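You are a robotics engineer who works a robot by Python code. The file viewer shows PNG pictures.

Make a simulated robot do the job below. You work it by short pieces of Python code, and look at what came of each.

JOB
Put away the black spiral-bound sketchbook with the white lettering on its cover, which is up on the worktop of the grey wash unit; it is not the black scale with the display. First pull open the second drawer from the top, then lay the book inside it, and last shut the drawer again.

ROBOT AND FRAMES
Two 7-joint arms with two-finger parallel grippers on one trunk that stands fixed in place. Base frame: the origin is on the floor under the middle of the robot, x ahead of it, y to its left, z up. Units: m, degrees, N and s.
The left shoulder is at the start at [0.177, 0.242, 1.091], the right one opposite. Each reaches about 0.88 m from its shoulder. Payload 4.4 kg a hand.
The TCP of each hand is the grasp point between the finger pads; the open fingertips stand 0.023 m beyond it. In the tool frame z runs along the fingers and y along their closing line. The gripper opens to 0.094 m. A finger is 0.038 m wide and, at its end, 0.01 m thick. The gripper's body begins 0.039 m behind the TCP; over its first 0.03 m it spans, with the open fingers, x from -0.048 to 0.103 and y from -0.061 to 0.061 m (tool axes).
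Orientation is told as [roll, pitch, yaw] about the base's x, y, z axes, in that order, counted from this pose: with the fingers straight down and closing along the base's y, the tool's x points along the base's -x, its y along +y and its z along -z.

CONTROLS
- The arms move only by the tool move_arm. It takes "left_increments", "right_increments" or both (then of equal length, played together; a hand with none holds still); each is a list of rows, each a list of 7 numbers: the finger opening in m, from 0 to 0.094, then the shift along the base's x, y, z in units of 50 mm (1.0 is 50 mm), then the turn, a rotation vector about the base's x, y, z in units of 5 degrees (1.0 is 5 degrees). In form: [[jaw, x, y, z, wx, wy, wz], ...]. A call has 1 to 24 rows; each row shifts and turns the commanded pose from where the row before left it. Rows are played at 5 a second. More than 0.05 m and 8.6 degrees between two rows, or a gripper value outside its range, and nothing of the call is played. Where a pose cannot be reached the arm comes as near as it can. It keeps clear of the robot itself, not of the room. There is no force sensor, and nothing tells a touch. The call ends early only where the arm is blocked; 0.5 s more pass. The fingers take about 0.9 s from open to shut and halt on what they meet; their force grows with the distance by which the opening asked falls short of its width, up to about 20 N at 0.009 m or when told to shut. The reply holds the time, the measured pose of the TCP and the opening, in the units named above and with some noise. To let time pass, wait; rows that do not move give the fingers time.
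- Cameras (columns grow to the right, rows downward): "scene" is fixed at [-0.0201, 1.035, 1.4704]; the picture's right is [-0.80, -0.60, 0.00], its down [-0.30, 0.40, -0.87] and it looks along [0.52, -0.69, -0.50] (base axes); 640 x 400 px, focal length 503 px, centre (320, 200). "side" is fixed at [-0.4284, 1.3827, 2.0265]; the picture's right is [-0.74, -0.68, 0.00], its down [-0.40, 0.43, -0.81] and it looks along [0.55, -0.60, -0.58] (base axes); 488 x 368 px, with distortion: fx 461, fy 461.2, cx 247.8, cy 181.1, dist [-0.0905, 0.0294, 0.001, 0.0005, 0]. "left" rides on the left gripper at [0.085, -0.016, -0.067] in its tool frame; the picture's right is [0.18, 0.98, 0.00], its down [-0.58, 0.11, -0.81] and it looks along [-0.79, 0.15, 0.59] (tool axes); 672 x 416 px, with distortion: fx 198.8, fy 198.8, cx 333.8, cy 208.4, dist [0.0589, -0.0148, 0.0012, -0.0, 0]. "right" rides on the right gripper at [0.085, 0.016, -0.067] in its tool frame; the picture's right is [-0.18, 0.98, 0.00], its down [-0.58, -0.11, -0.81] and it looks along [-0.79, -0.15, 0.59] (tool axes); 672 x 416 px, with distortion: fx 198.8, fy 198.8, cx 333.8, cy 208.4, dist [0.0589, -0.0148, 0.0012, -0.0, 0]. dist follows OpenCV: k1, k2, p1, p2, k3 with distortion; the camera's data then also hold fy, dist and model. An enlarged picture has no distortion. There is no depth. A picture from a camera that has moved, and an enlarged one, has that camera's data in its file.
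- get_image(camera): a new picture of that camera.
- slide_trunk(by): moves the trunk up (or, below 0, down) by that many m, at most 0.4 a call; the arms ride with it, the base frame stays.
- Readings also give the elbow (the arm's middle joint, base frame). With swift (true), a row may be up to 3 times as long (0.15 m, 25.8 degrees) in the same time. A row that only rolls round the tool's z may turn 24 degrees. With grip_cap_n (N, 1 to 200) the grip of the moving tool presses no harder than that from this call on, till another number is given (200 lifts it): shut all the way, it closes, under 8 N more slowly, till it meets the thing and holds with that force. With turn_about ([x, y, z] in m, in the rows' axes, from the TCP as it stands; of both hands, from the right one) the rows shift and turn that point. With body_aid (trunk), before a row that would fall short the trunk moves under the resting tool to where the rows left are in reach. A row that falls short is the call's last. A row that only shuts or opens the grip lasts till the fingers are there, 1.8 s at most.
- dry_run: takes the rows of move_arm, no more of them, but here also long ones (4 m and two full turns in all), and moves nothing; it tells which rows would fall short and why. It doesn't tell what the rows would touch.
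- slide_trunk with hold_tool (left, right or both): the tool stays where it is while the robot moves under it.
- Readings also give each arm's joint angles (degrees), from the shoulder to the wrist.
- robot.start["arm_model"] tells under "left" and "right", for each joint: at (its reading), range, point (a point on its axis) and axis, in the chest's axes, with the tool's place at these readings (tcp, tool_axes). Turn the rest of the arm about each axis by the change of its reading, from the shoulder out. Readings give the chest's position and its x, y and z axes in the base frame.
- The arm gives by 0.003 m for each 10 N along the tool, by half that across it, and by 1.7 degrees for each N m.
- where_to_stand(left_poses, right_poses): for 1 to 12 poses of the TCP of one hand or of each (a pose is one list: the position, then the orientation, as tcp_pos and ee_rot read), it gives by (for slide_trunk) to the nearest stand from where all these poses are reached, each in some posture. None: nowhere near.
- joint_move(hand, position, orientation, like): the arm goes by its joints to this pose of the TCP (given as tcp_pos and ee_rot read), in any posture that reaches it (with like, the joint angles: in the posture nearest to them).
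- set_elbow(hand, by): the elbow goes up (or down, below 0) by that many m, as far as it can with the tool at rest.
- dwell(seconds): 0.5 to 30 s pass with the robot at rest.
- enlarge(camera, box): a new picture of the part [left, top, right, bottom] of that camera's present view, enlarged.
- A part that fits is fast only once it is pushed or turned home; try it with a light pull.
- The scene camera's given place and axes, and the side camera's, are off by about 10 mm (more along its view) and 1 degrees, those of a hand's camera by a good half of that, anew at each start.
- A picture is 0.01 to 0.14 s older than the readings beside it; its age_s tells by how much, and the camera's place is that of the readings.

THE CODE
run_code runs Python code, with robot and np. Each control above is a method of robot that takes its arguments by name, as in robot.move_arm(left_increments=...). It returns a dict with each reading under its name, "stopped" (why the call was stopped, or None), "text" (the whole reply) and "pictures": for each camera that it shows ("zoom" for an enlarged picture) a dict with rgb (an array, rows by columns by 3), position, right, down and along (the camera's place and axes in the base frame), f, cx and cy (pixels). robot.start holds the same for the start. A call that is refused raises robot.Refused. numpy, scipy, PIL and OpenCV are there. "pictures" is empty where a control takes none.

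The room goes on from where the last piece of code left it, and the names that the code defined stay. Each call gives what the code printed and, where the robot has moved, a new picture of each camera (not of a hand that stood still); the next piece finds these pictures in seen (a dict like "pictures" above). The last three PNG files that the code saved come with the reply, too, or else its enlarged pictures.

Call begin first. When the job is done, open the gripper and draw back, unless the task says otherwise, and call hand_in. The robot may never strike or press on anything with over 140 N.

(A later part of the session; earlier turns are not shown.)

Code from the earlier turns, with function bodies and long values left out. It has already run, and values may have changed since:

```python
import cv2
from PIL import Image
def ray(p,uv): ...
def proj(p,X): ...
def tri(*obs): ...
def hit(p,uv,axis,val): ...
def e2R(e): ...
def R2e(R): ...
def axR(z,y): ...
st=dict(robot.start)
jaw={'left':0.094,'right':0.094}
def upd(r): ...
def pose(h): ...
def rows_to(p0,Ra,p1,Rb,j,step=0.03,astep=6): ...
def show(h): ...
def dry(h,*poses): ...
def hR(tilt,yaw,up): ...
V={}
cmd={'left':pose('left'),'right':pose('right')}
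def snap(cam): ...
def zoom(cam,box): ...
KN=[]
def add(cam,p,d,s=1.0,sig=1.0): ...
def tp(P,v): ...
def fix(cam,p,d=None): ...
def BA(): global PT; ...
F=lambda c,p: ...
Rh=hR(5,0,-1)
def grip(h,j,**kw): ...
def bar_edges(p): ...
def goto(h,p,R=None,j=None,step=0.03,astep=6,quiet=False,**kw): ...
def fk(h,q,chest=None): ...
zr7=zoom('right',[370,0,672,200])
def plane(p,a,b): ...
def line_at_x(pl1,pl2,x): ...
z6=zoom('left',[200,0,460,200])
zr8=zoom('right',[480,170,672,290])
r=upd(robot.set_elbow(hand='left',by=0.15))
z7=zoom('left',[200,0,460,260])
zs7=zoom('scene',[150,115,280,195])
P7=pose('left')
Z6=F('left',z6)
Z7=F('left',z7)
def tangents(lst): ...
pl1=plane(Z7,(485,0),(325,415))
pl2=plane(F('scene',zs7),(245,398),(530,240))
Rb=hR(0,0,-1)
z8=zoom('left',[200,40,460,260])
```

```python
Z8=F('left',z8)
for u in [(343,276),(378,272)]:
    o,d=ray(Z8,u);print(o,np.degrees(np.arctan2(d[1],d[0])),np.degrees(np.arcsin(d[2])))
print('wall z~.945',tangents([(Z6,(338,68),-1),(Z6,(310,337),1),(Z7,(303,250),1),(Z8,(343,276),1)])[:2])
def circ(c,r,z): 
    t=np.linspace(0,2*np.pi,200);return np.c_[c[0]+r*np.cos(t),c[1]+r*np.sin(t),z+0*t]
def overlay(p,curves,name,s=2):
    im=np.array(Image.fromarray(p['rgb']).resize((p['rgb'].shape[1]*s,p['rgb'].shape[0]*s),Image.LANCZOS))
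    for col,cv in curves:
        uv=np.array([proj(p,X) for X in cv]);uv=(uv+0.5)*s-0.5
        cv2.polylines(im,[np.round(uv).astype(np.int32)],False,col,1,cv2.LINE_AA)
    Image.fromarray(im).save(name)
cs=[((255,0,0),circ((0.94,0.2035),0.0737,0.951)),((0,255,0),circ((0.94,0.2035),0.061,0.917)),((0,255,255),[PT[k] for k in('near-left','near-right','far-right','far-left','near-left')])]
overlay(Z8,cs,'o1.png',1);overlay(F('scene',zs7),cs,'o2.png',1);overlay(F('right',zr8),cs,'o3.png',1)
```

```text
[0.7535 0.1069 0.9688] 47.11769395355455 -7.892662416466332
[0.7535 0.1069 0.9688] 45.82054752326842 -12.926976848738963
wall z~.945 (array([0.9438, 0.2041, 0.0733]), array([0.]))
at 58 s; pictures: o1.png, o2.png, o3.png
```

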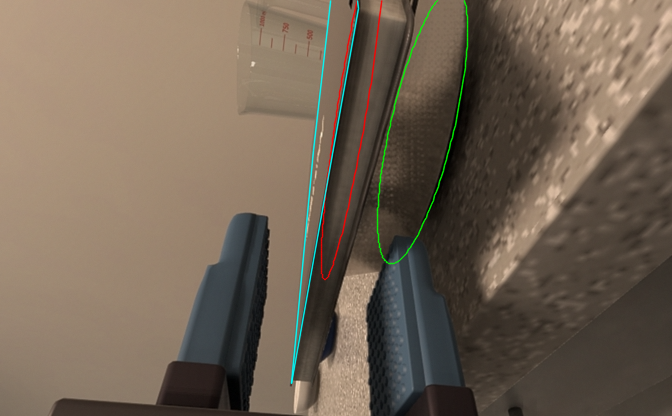

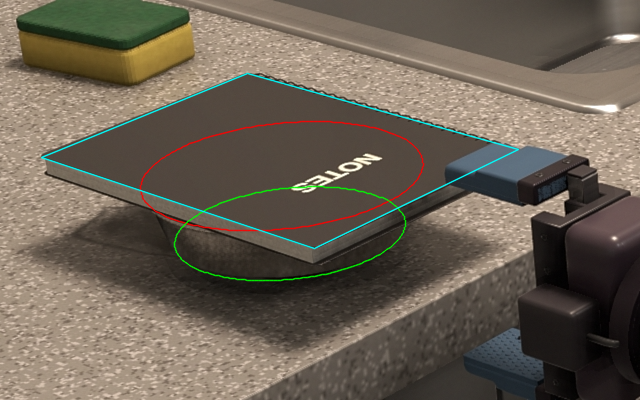

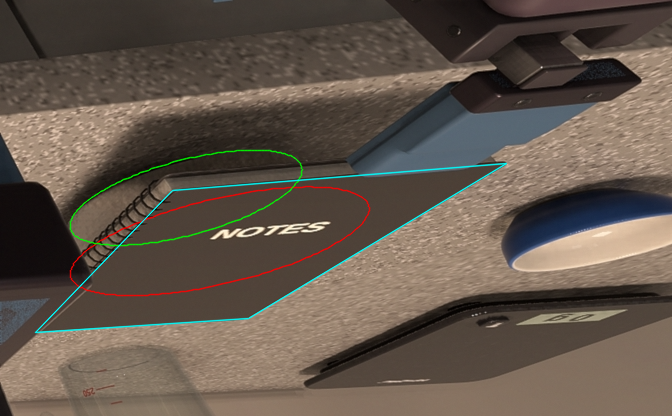

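```python
goto('left',[0.8375,0.205,0.958],Rb,step=0.005)
grip('left',0.018)
grip('left',0.0)
za=zoom('left',[200,40,460,260])
goto('left',[0.8175,0.205,0.959],Rb,step=0.003)
zb=zoom('left',[200,40,460,260]);zs9=zoom('scene',[150,115,280,195])
```

```text
left [0.8359, 0.2025, 0.9573] [-89.9, 0.1, 90.0] w 0.0366 q [63.4, 43.3, -21.9, 107.0, -17.1, -51.9, 149.5] elb [0.4347, 0.4252, 0.8411] stopped None
left [0.8359, 0.2025, 0.9575] [-89.9, 0.1, 90.0] w 0.0185 q [63.4, 43.3, -21.9, 107.0, -17.1, -51.9, 149.5] elb [0.4347, 0.4252, 0.8411] stopped None
left [0.8359, 0.2025, 0.9572] [-90.0, 0.0, 90.0] w 0.0127 q [63.3, 43.3, -21.9, 107.0, -17.2, -51.8, 149.5] elb [0.4381, 0.4261, 0.8386] stopped None
left [0.8174, 0.2038, 0.959] [-89.8, 0.1, 90.0] w 0.0127 q [61.3, 43.7, -21.2, 110.8, -17.0, -53.8, 148.7] elb [0.426, 0.4341, 0.8326] stopped None
at 62 s; pictures: scene, left, side, 118_zoom.png, 120_zoom.png, 121_zoom.png
```

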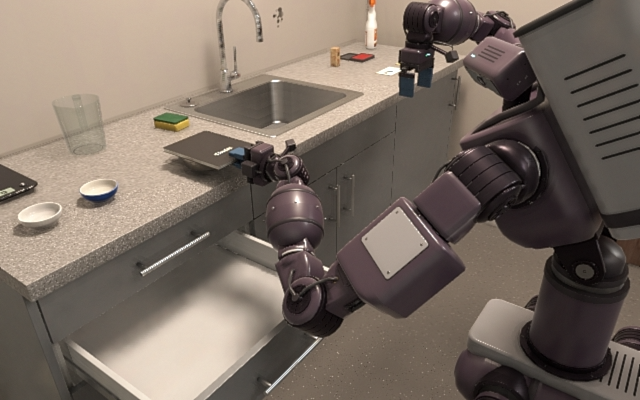

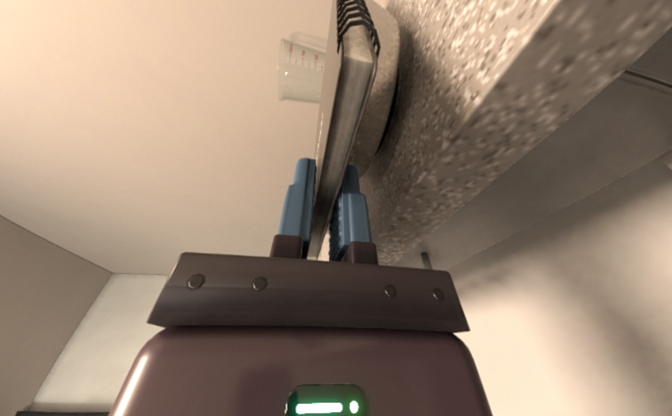

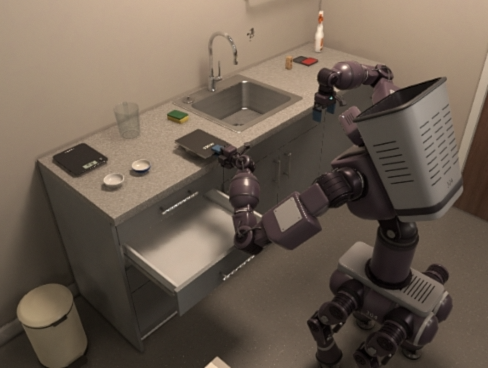

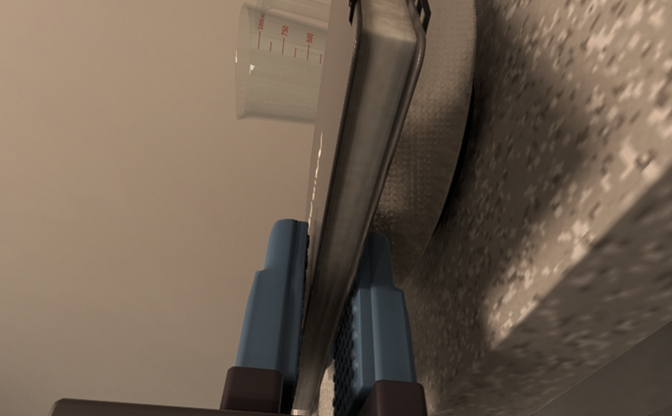

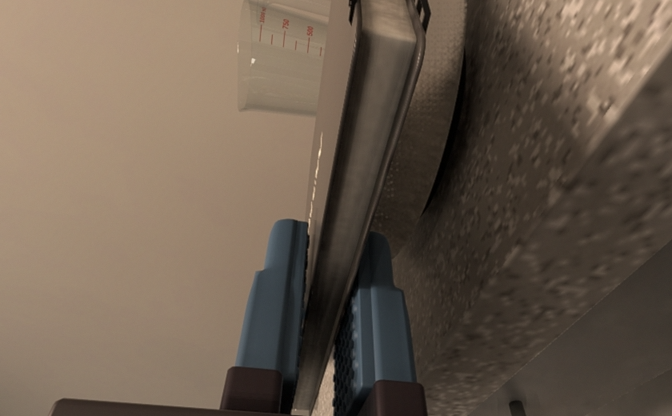

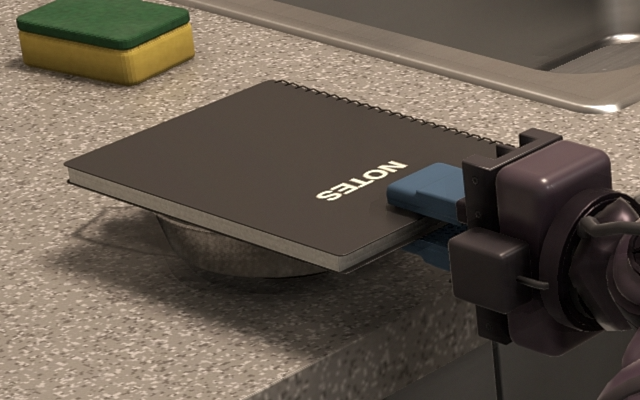

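```python
goto('left',[0.8175,0.205,0.958],Rb)
grip('left',0.032)
goto('left',[0.834,0.205,0.958],Rb,step=0.005)
grip('left',0.018)
grip('left',0.0)
za=zoom('left',[200,0,460,260])
goto('left',[0.834,0.205,0.985],Rb,step=0.004)
upd(robot.dwell(seconds=1.0));show('left')
zb=zoom('left',[200,0,460,260]);zs9=zoom('scene',[150,105,280,195])
```

```text
left [0.8161, 0.2047, 0.9585] [-89.8, 0.1, 89.9] w 0.0127 q [61.1, 43.8, -21.1, 110.9, -17.0, -53.6, 148.7] elb [0.4262, 0.4341, 0.8327] stopped None
left [0.8162, 0.2048, 0.9582] [-89.8, 0.1, 89.9] w 0.0318 q [61.1, 43.8, -21.1, 110.9, -17.0, -53.6, 148.7] elb [0.4262, 0.4341, 0.8327] stopped None
left [0.8321, 0.2048, 0.9601] [-89.8, 0.1, 89.9] w 0.0318 q [62.9, 43.6, -21.7, 107.8, -16.8, -52.2, 149.2] elb [0.4354, 0.4276, 0.8387] stopped None
left [0.8321, 0.2049, 0.96] [-89.8, 0.1, 89.9] w 0.0178 q [62.9, 43.6, -21.7, 107.8, -16.8, -52.2, 149.2] elb [0.4354, 0.4276, 0.8387] stopped None
left [0.8321, 0.205, 0.9596] [-89.8, 0.0, 89.9] w 0.0127 q [62.9, 43.5, -21.7, 107.8, -17.0, -52.1, 149.3] elb [0.434, 0.4271, 0.8384] stopped None
left [0.8324, 0.2039, 0.9852] [-89.6, 0.2, 90.0] w 0.0127 q [65.4, 45.1, -21.7, 109.2, -13.4, -54.9, 147.9] elb [0.4471, 0.433, 0.8508] stopped None
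left [0.8327, 0.2025, 0.9843] [-89.6, 0.3, 89.9] w 0.0127 q [65.4, 45.1, -21.7, 109.1, -13.4, -54.9, 147.9] elb [0.4471, 0.433, 0.8508] stopped None
at 69 s; pictures: scene, left, side, 128_zoom.png, 131_zoom.png, 132_zoom.png
```

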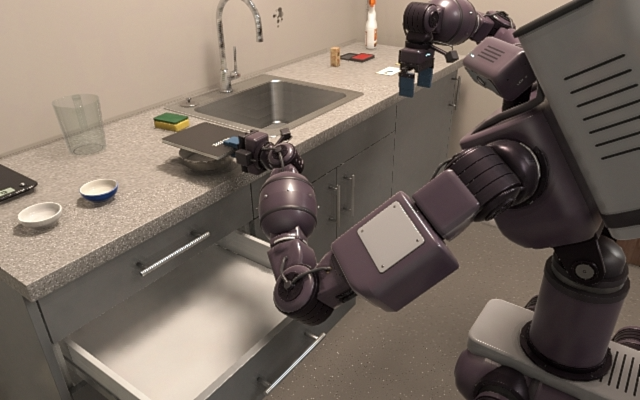

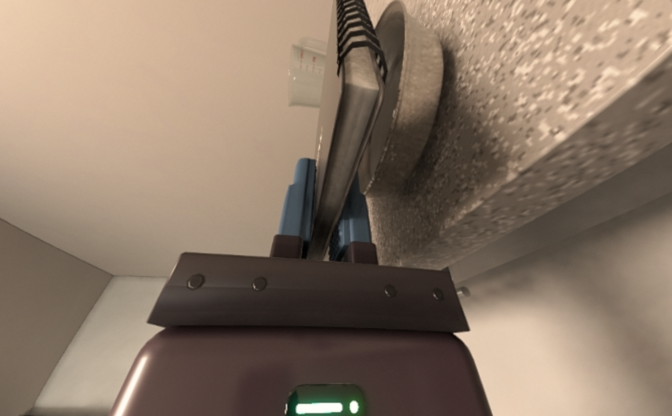

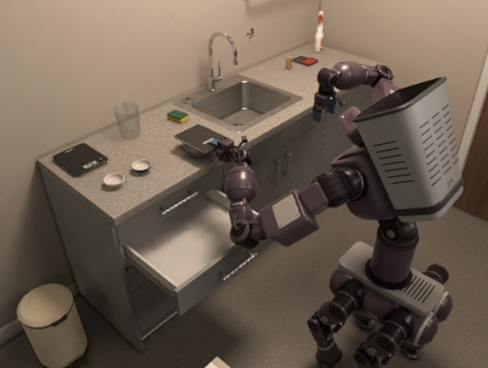

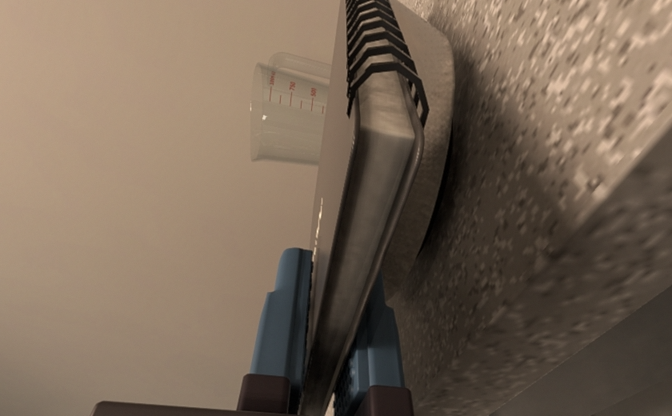

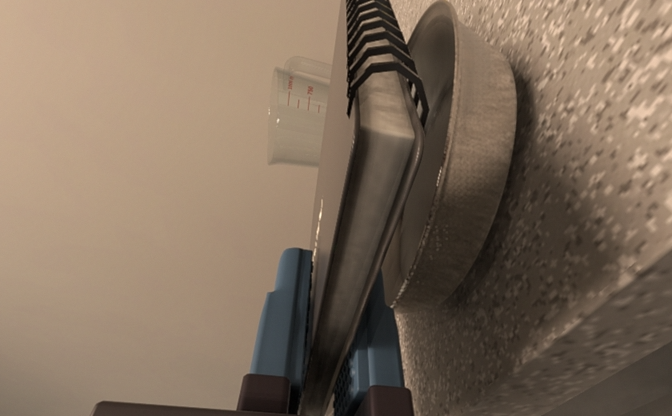

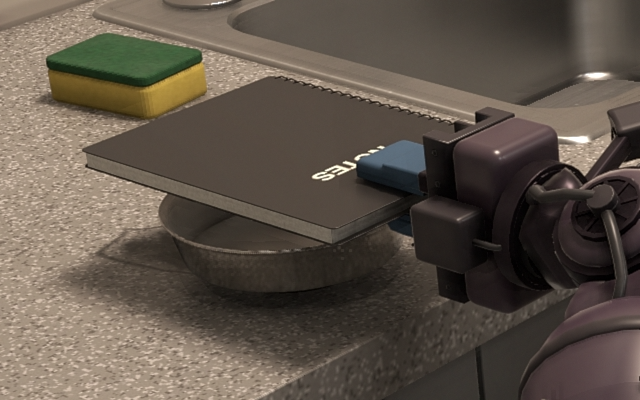

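```python
dry('left',([0.82,0.205,1.01],Rb),([0.70,0.30,1.02],hR(5,0,-1)),([0.61,0.42,1.02],hR(15,0,-1)))
goto('left',[0.82,0.205,1.01],Rb,step=0.01)
goto('left',[0.70,0.30,1.02],hR(5,0,-1),step=0.02)
goto('left',[0.61,0.42,1.02],hR(15,0,-1),step=0.02,astep=3)
r=upd(robot.slide_trunk(by=0.10,hold_tool='left'));print(r['text'])
```

```text
every row is in reach
left [0.8161, 0.2042, 1.0106] [-89.6, 0.2, 89.9] w 0.0127 q [66.1, 46.2, -20.3, 113.2, -10.3, -58.8, 145.5] elb [0.4495, 0.4344, 0.8611] stopped None
left [0.6985, 0.2986, 1.0211] [-84.9, 0.3, 89.7] w 0.0127 q [45.2, 63.2, -3.8, 134.1, 4.8, -62.6, 148.1] elb [0.3389, 0.5493, 0.8928] stopped None
left [0.6091, 0.4186, 1.0217] [-75.1, 0.1, 90.0] w 0.0127 q [9.3, 68.5, 35.0, 138.9, 32.4, -52.6, 137.5] elb [0.1805, 0.5993, 0.9435] stopped None
time_s: 76.9
left_tcp_pos: [0.6072, 0.4176, 1.021]
left_ee_rot: [-75.0, 0.2, 89.9]
left_width: 0.0127
left_joint angles: [9.8, 56.9, 4.0, 122.9, 17.5, -42.9, 132.9]
left_elbow: [0.1455, 0.5595, 0.976]
right_tcp_pos: [0.5406, -0.1812, 1.2006]
right_ee_rot: [-0.1, 0.2, 0.1]
right_width: 0.0939
right_joint angles: [93.2, 66.6, -49.0, 114.9, 105.7, -107.4, 72.4]
right_elbow: [0.4127, -0.4872, 1.2512]
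trunk travel left (down, up): [-0.194, 0.194]
chest position: [0.0873, 0.0002, 1.1883]
chest axes: [[0.9739, -0.0001, -0.2269], [0.0001, 1.0, 0.0], [0.2269, 0.0, 0.9739]]
at 77 s; pictures: scene, right, left, side
```

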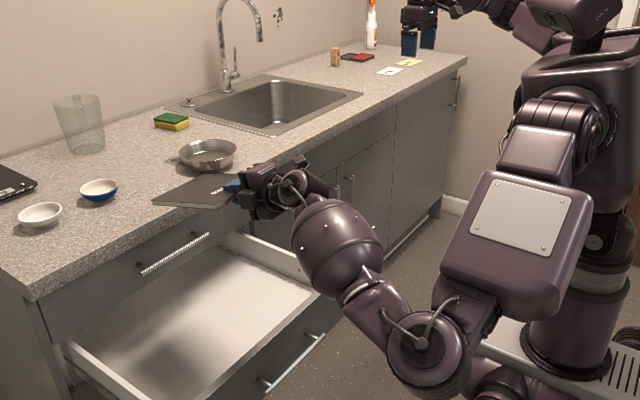

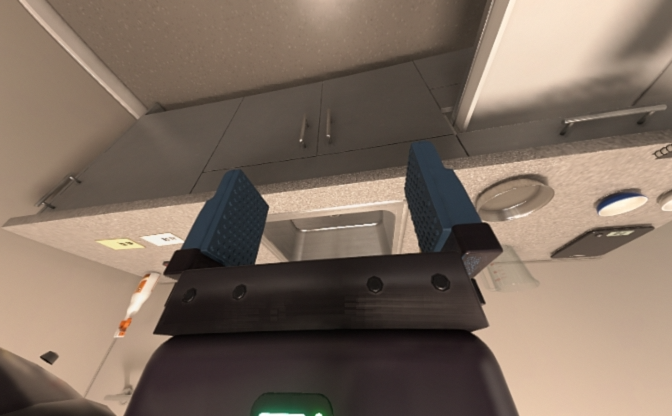

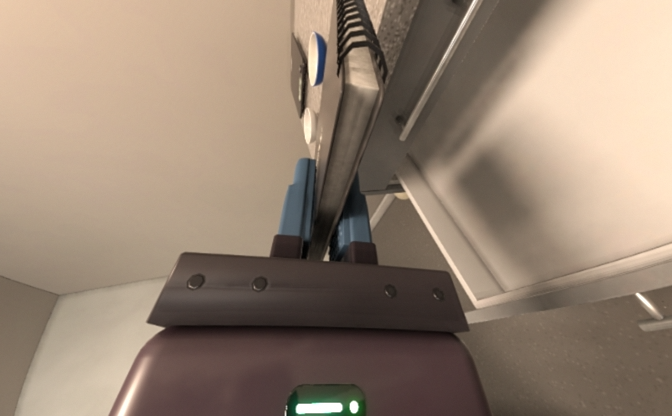

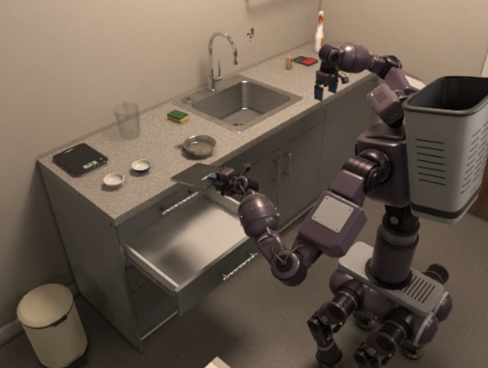

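```python
cmd['right']=pose('right')
cmd['left']=(np.array([0.608,0.4185,1.021]),hR(15,0,-1))
zf=zoom('left',[380,130,600,340])
r=upd(robot.slide_trunk(by=-0.025,hold_tool='left'));show('left');print(st['chest position']);cmd['right']=pose('right')
dry('left',([0.61,0.41,0.95],hR(30,0,-1)),([0.61,0.41,0.82],hR(30,0,-1)),([0.76,0.41,0.72],hR(30,0,-1)),([0.76,0.41,0.675],hR(45,0,-1)),([0.72,0.41,0.675],hR(45,0,-1)))
```

```text
left [0.6089, 0.4179, 1.0225] [-75.1, 0.2, 89.9] w 0.0127 q [10.3, 60.5, 9.9, 127.7, 20.4, -45.7, 134.7] elb [0.1571, 0.568, 0.9694] stopped None
[0.1087, 0.0003, 1.1622]
every row is in reach
at 78 s; pictures: scene, right, side, 140_zoom.png
```

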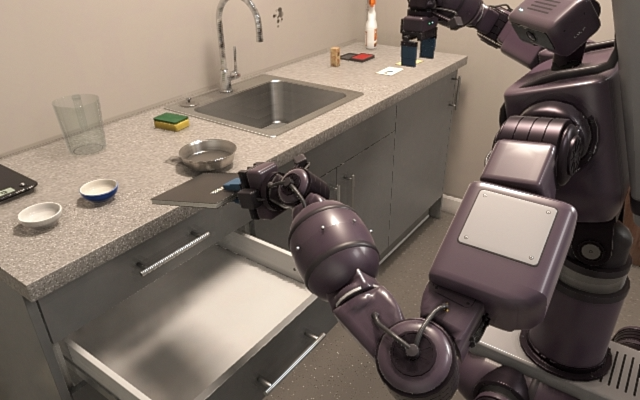

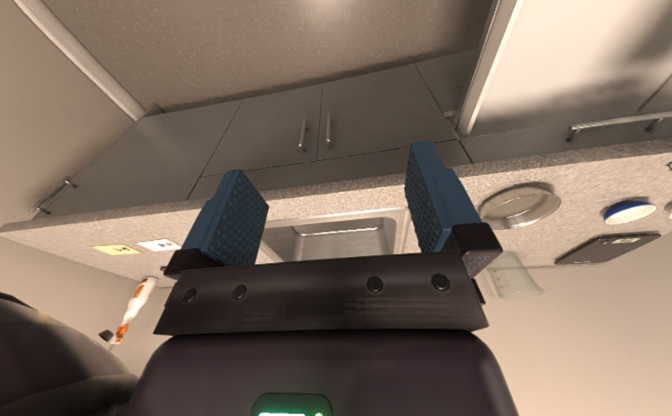

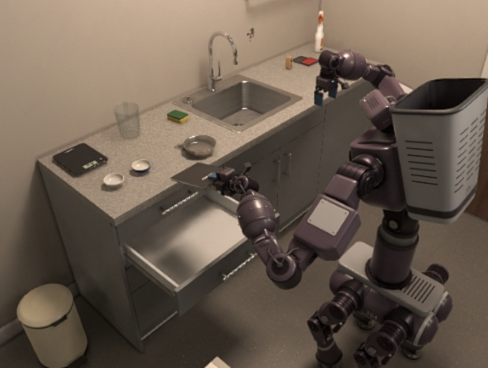

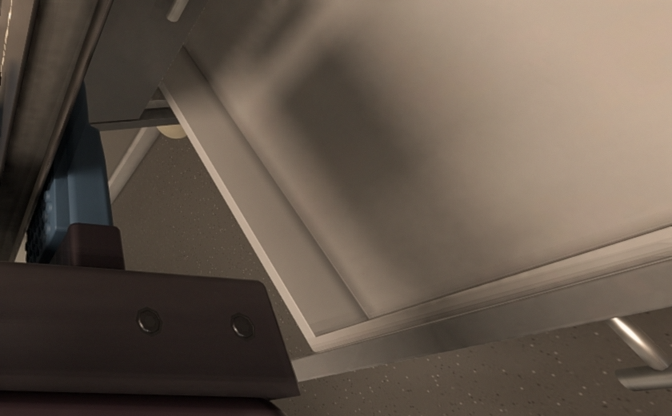

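```python
ZF=F('left',zf);L=F('left',V['L5'])
plF=plane(ZF,(186,48),(368,319));plL=plane(L,(316,107.5),(361,186))
for x in (0.6,0.75,0.9): print('floor line',line_at_x(plF,plL,x),line_at_x(plF,plane(F('right',zr7),(619,13),(381,321)),x))
def clear():
    pts,Rt=fk('left',st['left_joint angles'])
    seg=np.r_[np.linspace(pts[3],pts[5],30),np.linspace(pts[5],pts[7],10)]
    d=np.hypot(np.maximum(0,np.abs(seg[:,0]-0.535)-0.02),np.maximum(0,seg[:,2]-0.72))
    i=d.argmin();print('   forearm axis to drawer front',round(d[i],3),'at',seg[i],'wrist',pts[5])
R30=hR(30,0,-1)
goto('left',[0.61,0.41,0.96],R30,step=0.015,astep=3);clear()
goto('left',[0.61,0.41,0.88],R30,step=0.015);clear()
goto('left',[0.62,0.41,0.82],R30,step=0.015);clear()
zg=zoom('left',[340,60,600,320])
```

```text
floor line [0.6    0.6798 0.6194] [0.6    0.7059 0.5879]
floor line [0.75   0.6796 0.6191] [0.75   0.7059 0.5875]
floor line [0.9    0.6794 0.6189] [0.9    0.7058 0.5871]
left [0.6113, 0.4099, 0.9606] [-60.2, 0.1, 90.1] w 0.0127 q [13.0, 64.1, 2.0, 124.8, 27.9, -53.1, 133.9] elb [0.171, 0.5779, 0.9809] stopped None
   forearm axis to drawer front 0.245 at [0.6096 0.4093 0.959 ] wrist [0.4692 0.4093 1.0398]
left [0.6121, 0.4091, 0.8812] [-59.7, 0.1, 90.0] w 0.0127 q [11.3, 56.8, -3.4, 118.7, 19.6, -46.0, 131.9] elb [0.1567, 0.5517, 0.9417] stopped None
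   forearm axis to drawer front 0.17 at [0.6113 0.4095 0.8805] wrist [0.4711 0.4094 0.9618]
left [0.6196, 0.4098, 0.8182] [-59.7, 0.1, 90.0] w 0.0127 q [11.9, 51.5, -7.5, 111.1, 14.2, -39.5, 130.7] elb [0.1542, 0.5317, 0.9084] stopped None
   forearm axis to drawer front 0.119 at [0.6199 0.4105 0.8197] wrist [0.48   0.4102 0.9013]
at 83 s; pictures: scene, left, side, 147_zoom.png
```

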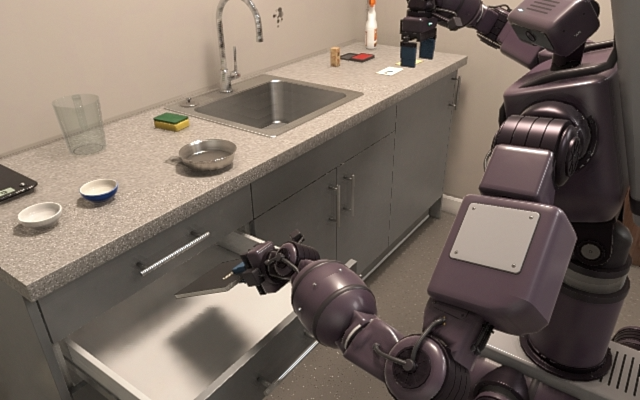

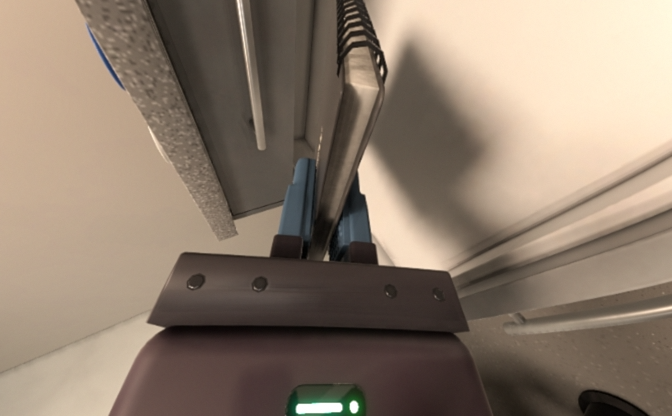

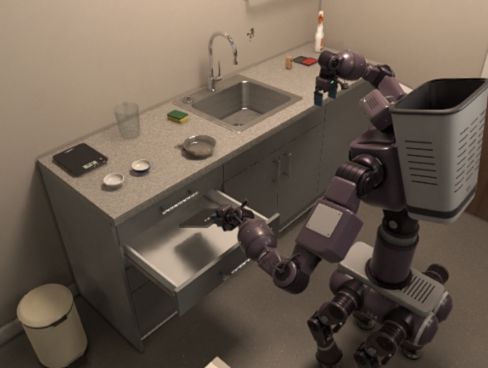

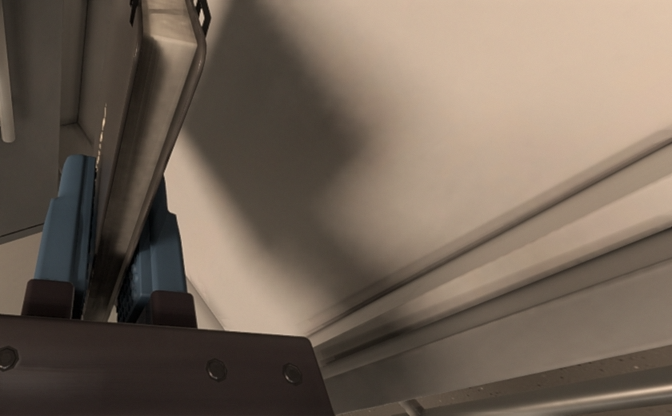

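```python
goto('left',[0.68,0.41,0.775],R30,step=0.012);clear()
goto('left',[0.745,0.41,0.735],R30,step=0.012);clear()
upd(robot.dwell(seconds=0.5));show('left')
zg=zoom('left',[250,0,510,260]);zh=zoom('scene',[110,250,270,360]);zi=zoom('side',[140,190,250,275])
```

```text
left [0.6804, 0.4113, 0.7765] [-59.7, 0.1, 90.0] w 0.0127 q [21.4, 46.9, -12.3, 96.3, 14.5, -33.8, 126.6] elb [0.2092, 0.5048, 0.8921] stopped None
   forearm axis to drawer front 0.113 at [0.6188 0.411  0.8132] wrist [0.541  0.4109 0.8584]
left [0.7465, 0.4099, 0.736] [-59.7, 0.1, 90.0] w 0.0127 q [32.1, 43.1, -18.3, 78.3, 15.4, -26.1, 124.3] elb [0.2712, 0.472, 0.8833] stopped None
   forearm axis to drawer front 0.106 at [0.5825 0.4141 0.822 ] wrist [0.6055 0.4097 0.8172]
left [0.7462, 0.4101, 0.7361] [-59.7, 0.1, 90.0] w 0.0127 q [32.1, 43.1, -18.3, 78.4, 15.4, -26.1, 124.4] elb [0.2712, 0.472, 0.8833] stopped None
at 87 s; pictures: scene, left, side, 152_zoom.png, 153_zoom.png, 154_zoom.png
```

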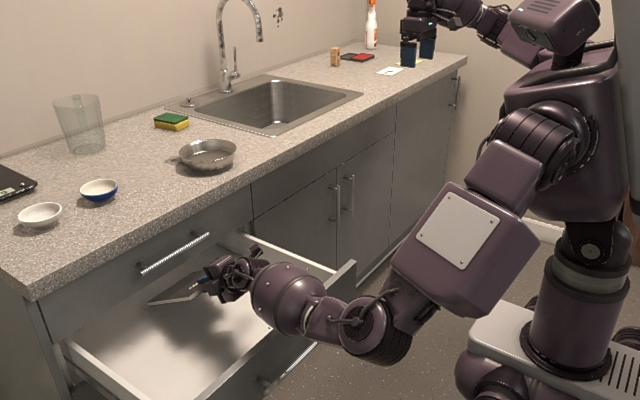

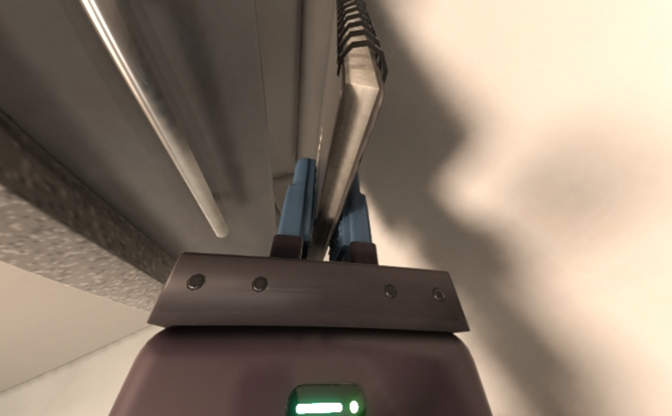

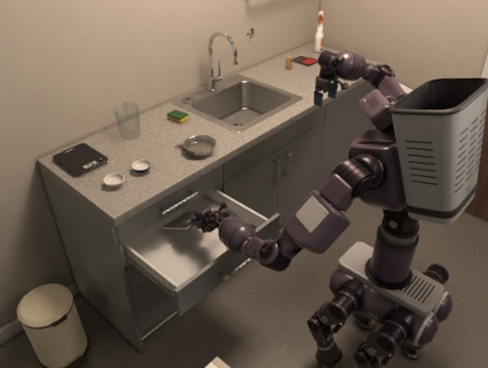

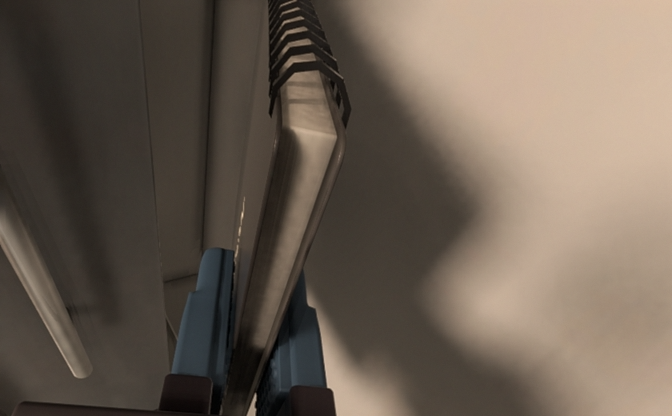

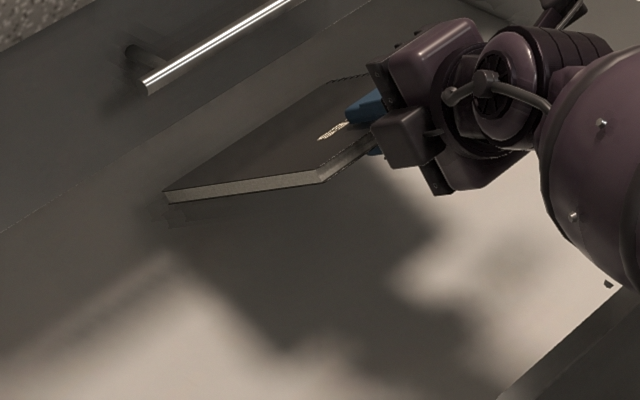

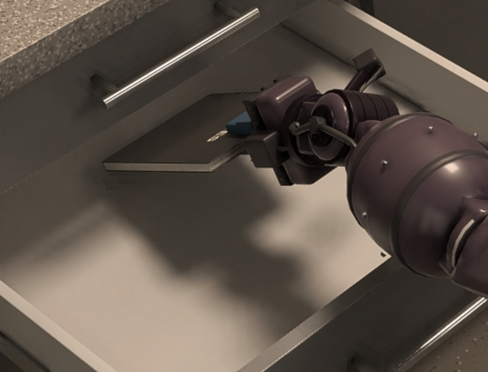

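```python
r=upd(robot.set_elbow(hand='left',by=0.08));show('left');clear()
def gray(p): return cv2.cvtColor(p['rgb'],cv2.COLOR_RGB2GRAY).astype(np.float32)
box=[130,280,190,320]
g0=zoom('scene',box);uv0=proj(g0,(lambda o,d:o+d)(*ray(zh,(168,197))));print(uv0)
u,v=map(int,uv0);T=gray(g0)[v-25:v+15,u-20:u+70]
def track():
    p=zoom('scene',box);m=cv2.matchTemplate(gray(p),T,cv2.TM_CCOEFF_NORMED);_,mx,_,l=cv2.minMaxLoc(m);return l,round(mx,2)
print(track())
for z in np.arange(0.730,0.7125,-0.003):
    goto('left',[0.745,0.41,z],R30,quiet=True)
    print(round(z,3),st['left_tcp_pos'],st['left_ee_rot'],st['left_width'],track())
    if st['left_width']>0.0134 or st['left_ee_rot'][0]<-60.5:break
clear()
zh2=zoom('scene',[110,250,270,360]);zg=zoom('left',[250,0,510,260])
```

```text
left [0.7461, 0.4102, 0.7359] [-59.7, 0.1, 90.0] w 0.0127 q [43.0, 58.1, -47.8, 78.9, -4.8, -24.1, 170.6] elb [0.3135, 0.5212, 0.9705] stopped None
   forearm axis to drawer front 0.11 at [0.6067 0.4092 0.8166] wrist [0.6067 0.4092 0.8166]
[202.2405 241.7332]
((182, 216), 1.0)
0.73 [0.7466, 0.4095, 0.7296] [-59.7, 0.1, 90.0] 0.0127 ((181, 233), 0.98)
0.727 [0.7469, 0.4102, 0.7273] [-59.6, 0.1, 90.0] 0.0127 ((183, 240), 0.97)
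0.724 [0.7469, 0.4085, 0.7242] [-59.7, 0.1, 90.0] 0.0127 ((189, 250), 0.97)
0.721 [0.7468, 0.4109, 0.7217] [-59.7, 0.1, 90.0] 0.0127 ((187, 254), 0.97)
0.718 [0.746, 0.4095, 0.7192] [-59.9, 0.0, 90.0] 0.0127 ((190, 268), 0.95)
0.715 [0.7461, 0.4102, 0.7175] [-60.6, 0.0, 90.2] 0.0127 ((186, 267), 0.89)
   forearm axis to drawer front 0.091 at [0.595  0.413  0.8012] wrist [0.6056 0.4098 0.7965]
at 92 s; pictures: scene, left, side, 170_zoom.png, 171_zoom.png, 172_zoom.png
```

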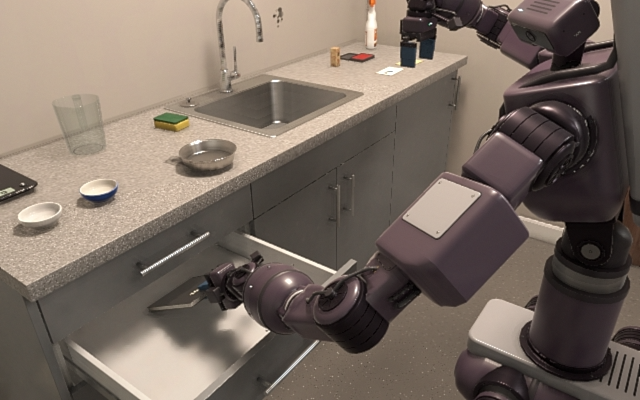

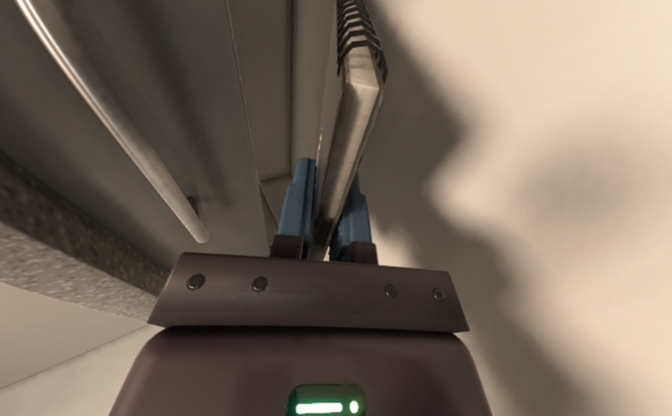

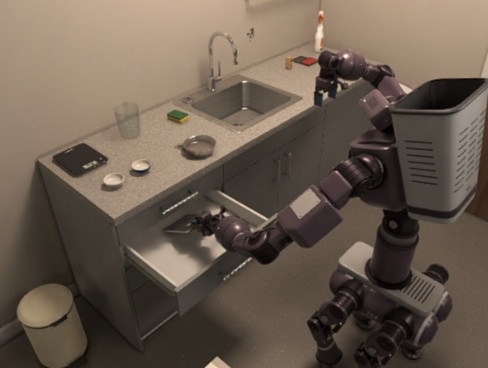

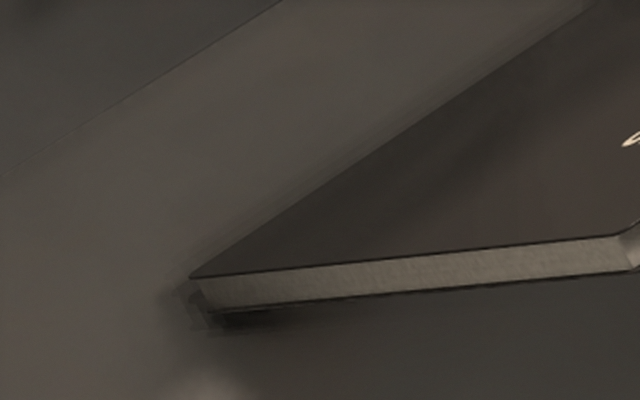

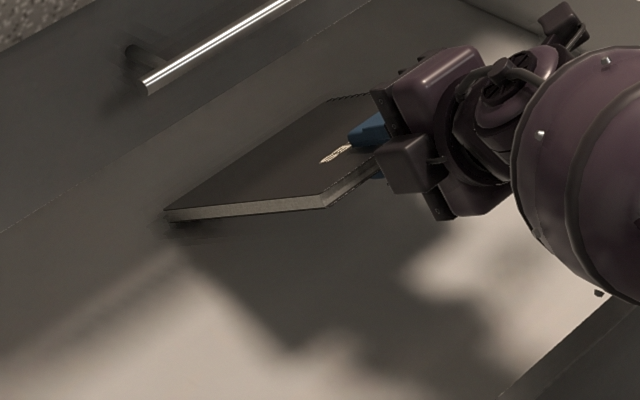

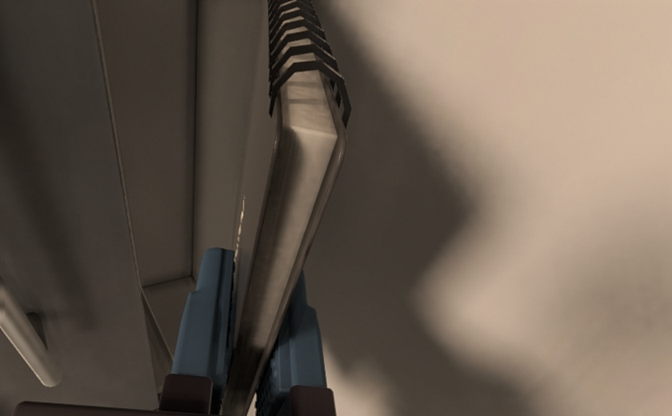

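```python
R50=hR(50,0,-1)
dry('left',([0.745,0.41,0.693],hR(40,0,-1)),([0.743,0.41,0.671],R50),([0.705,0.41,0.671],R50),([0.68,0.41,0.75],R50))
goto('left',[0.745,0.41,0.7175],R30)
rows=[[float(w),0,0,0,0,0,0] for w in np.arange(0.010,0.0761,0.004)]
upd(robot.move_arm(left_increments=rows));jaw['left']=rows[-1][0];show('left')
za=zoom('scene',[110,250,270,360])
goto('left',[0.745,0.41,0.693],hR(40,0,-1),step=0.004,astep=1.5);clear()
goto('left',[0.743,0.41,0.676],R50,step=0.004,astep=1.5);clear()
zh2=zoom('scene',[110,250,270,360]);zg=zoom('left',[220,0,500,280])
```

```text
every row is in reach
left [0.7454, 0.411, 0.7178] [-60.0, 0.0, 90.1] w 0.0127 q [38.3, 52.0, -37.8, 75.5, -1.1, -21.9, 157.3] elb [0.3011, 0.5034, 0.9348] stopped None
left [0.7458, 0.4107, 0.7174] [-60.0, 0.2, 89.9] w 0.0745 q [38.2, 51.8, -37.5, 75.3, -0.9, -21.4, 157.0] elb [0.296, 0.5027, 0.9325] stopped None
left [0.7456, 0.4096, 0.6938] [-50.1, 0.4, 89.9] w 0.0745 q [43.2, 53.3, -44.4, 72.1, 19.7, -24.8, 143.3] elb [0.3211, 0.5011, 0.9484] stopped None
   forearm axis to drawer front 0.1 at [0.6017 0.4167 0.8087] wrist [0.6224 0.4105 0.7985]
left [0.7449, 0.4104, 0.6784] [-40.0, 0.4, 90.0] w 0.0742 q [49.8, 55.1, -54.3, 68.6, 38.2, -28.4, 134.3] elb [0.3488, 0.4977, 0.9714] stopped None
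   forearm axis to drawer front 0.114 at [0.6105 0.4205 0.8199] wrist [0.6406 0.4116 0.8026]
at 100 s; pictures: scene, left, side, 177_zoom.png, 180_zoom.png, 181_zoom.png
```

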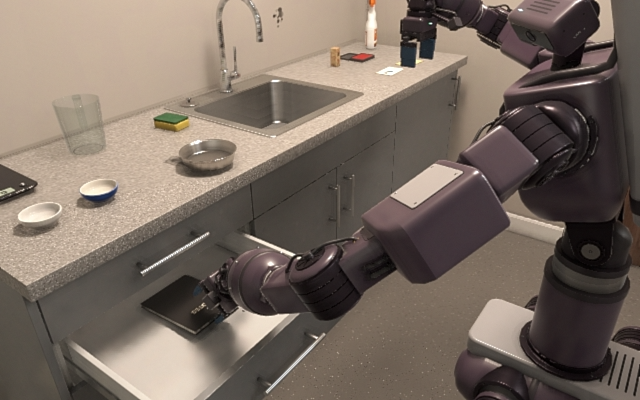

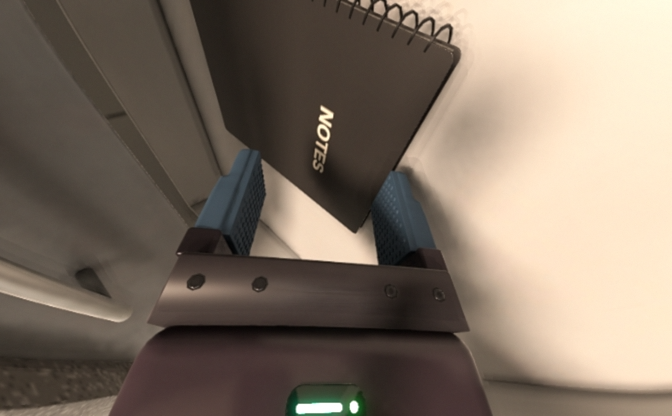

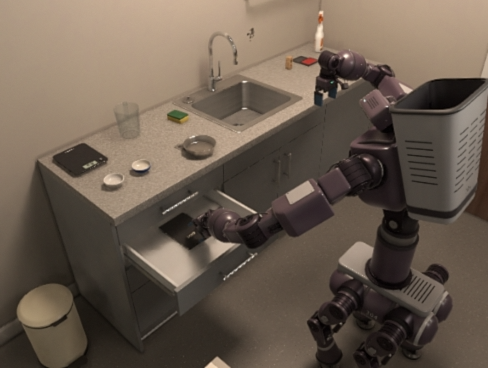

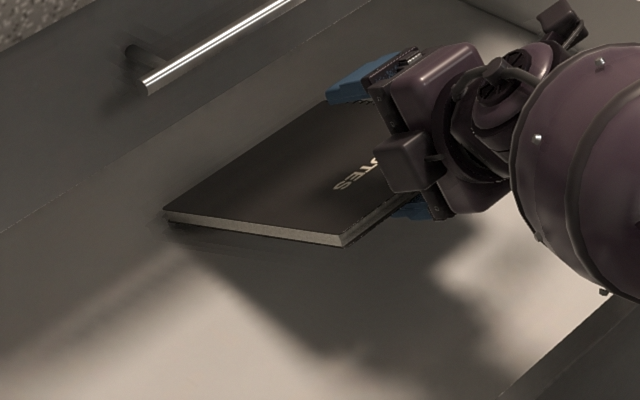

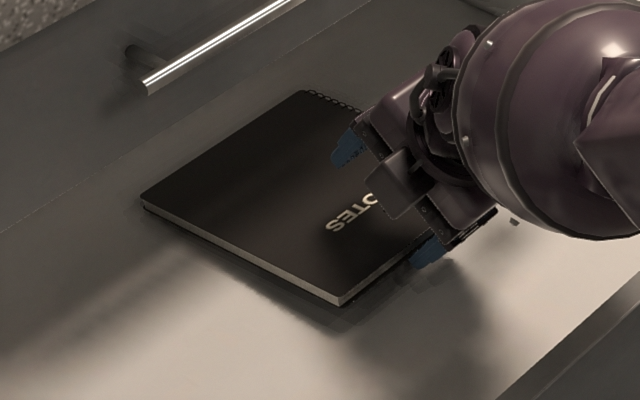

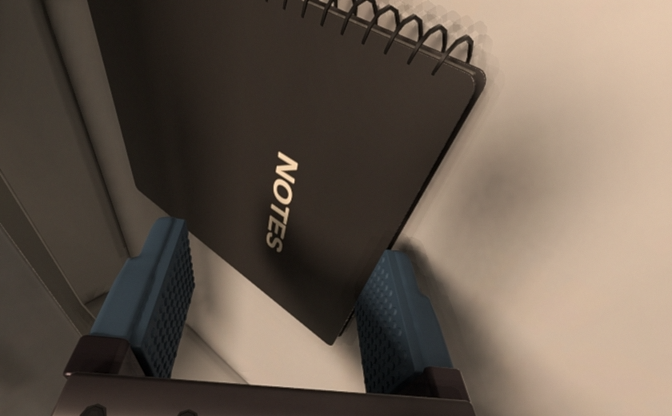

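```python
ZH=F('scene',zh2);ZG=F('left',zg)
print('near-left',tri((ZH,(338,297)),(ZG,(331,345))),'far-left',tri((ZH,(140,196)),(ZG,(137,187))))
goto('left',[0.72,0.41,0.678],R50,step=0.005);clear()
goto('left',[0.68,0.41,0.76],R50,step=0.015);clear()
goto('left',[0.60,0.42,0.86],hR(40,0,-1),step=0.02);clear()
zh3=zoom('scene',[110,250,270,360]);zi3=zoom('side',[110,180,290,320])
```

```text
near-left (array([0.7358, 0.4774, 0.6335]), array([0.0067, 0.0067])) far-left (array([0.941 , 0.4837, 0.626 ]), array([0.0001, 0.0001]))
left [0.7207, 0.4097, 0.6798] [-39.9, 0.4, 90.0] w 0.0738 q [45.9, 57.0, -51.7, 74.4, 34.1, -30.3, 137.5] elb [0.3287, 0.5133, 0.9673] stopped None
   forearm axis to drawer front 0.102 at [0.6286 0.4107 0.7901] wrist [0.6171 0.4108 0.8039]
left [0.6818, 0.4103, 0.7614] [-39.9, 0.4, 90.0] w 0.0738 q [42.2, 68.9, -48.2, 94.2, 34.0, -38.6, 144.4] elb [0.2958, 0.5618, 1.0214] stopped None
   forearm axis to drawer front 0.123 at [0.646  0.4109 0.8027] wrist [0.5767 0.4114 0.8855]
left [0.6017, 0.42, 0.8639] [-49.6, 0.0, 89.9] w 0.0738 q [16.8, 76.2, -19.8, 117.7, 24.7, -43.7, 149.2] elb [0.1916, 0.6027, 1.0473] stopped None
   forearm axis to drawer front 0.15 at [0.6012 0.4194 0.8625] wrist [0.4777 0.4196 0.9673]
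at 106 s; pictures: scene, left, side, 186_zoom.png, 187_zoom.png
```

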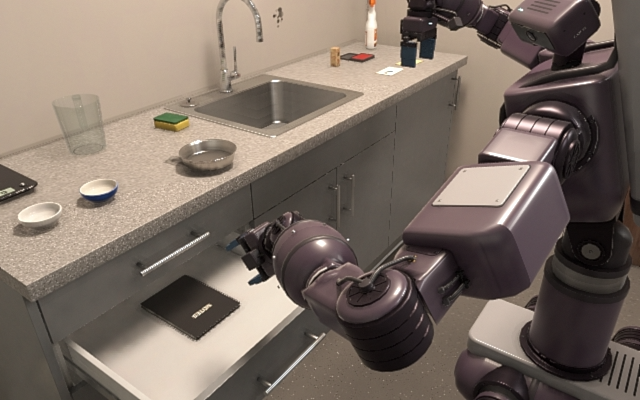

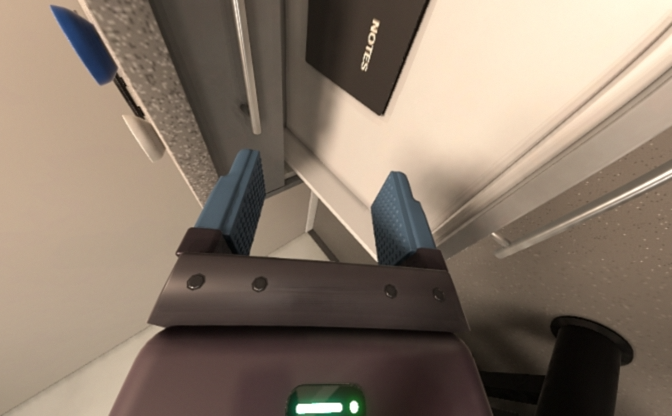

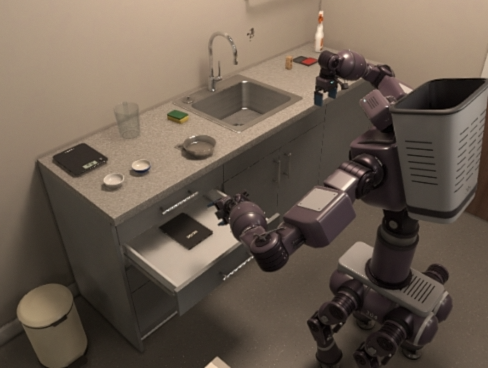

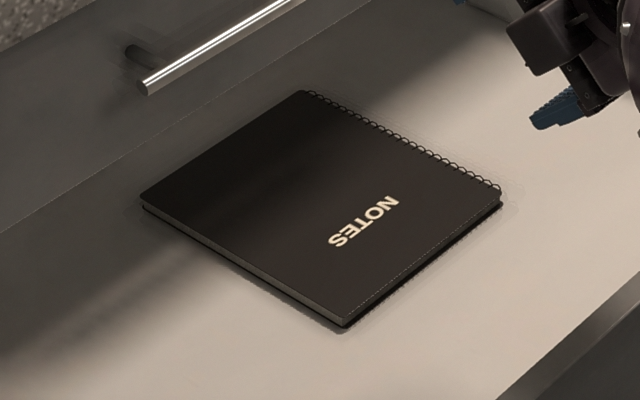

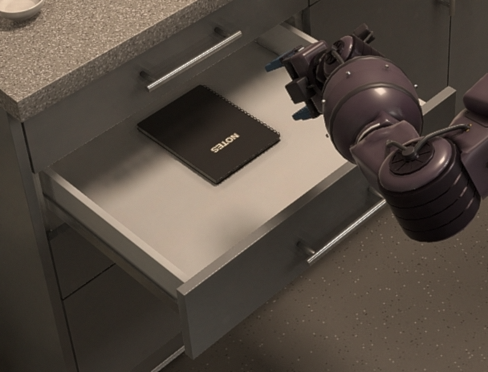

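```python
dry('left',([0.50,0.427,0.85],hR(25,0,-1)),([0.425,0.427,0.79],hR(15,0,-1)),([0.425,0.427,0.655],Rh))
goto('left',[0.50,0.427,0.85],hR(25,0,-1),step=0.02,astep=4)
goto('left',[0.425,0.427,0.79],hR(15,0,-1),step=0.02,astep=4)
goto('left',[0.425,0.427,0.655],Rh,j=0.05,step=0.02,astep=4)
r=upd(robot.slide_trunk(by=-0.075,hold_tool='left'));show('left');print(st['chest position']);cmd['right']=pose('right')
dry('left',([0.48,0.427,0.654],Rh),([0.835,0.427,0.654],Rh))
z2=zoom('left',[200,40,480,280]);zh=zoom('scene',[240,310,380,400])
```

```text
every row is in reach
left [0.4997, 0.4271, 0.8514] [-64.9, 0.2, 90.2] w 0.0738 q [-11.8, 56.8, 2.3, 127.8, 1.3, -32.6, 145.9] elb [0.0354, 0.5614, 0.9713] stopped None
left [0.4243, 0.4262, 0.7923] [-75.0, 0.0, 89.9] w 0.0738 q [-22.1, 34.6, 5.7, 122.8, -16.2, -9.8, 141.4] elb [-0.0706, 0.4573, 0.9129] stopped None
left [0.4267, 0.4269, 0.6544] [-84.8, 0.3, 89.6] w 0.0499 q [-11.7, 12.6, 12.5, 93.7, -26.1, 23.0, 132.4] elb [-0.0304, 0.3321, 0.8271] stopped None
left [0.4276, 0.428, 0.6564] [-85.2, 0.0, 89.6] w 0.0499 q [-11.1, 14.4, 16.1, 112.2, -22.6, 17.7, 134.7] elb [-0.047, 0.3466, 0.7999] stopped None
[0.1714, 0.0001, 1.0859]
every row is in reach
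at 112 s; pictures: scene, right, left, side, 195_zoom.png, 196_zoom.png
```

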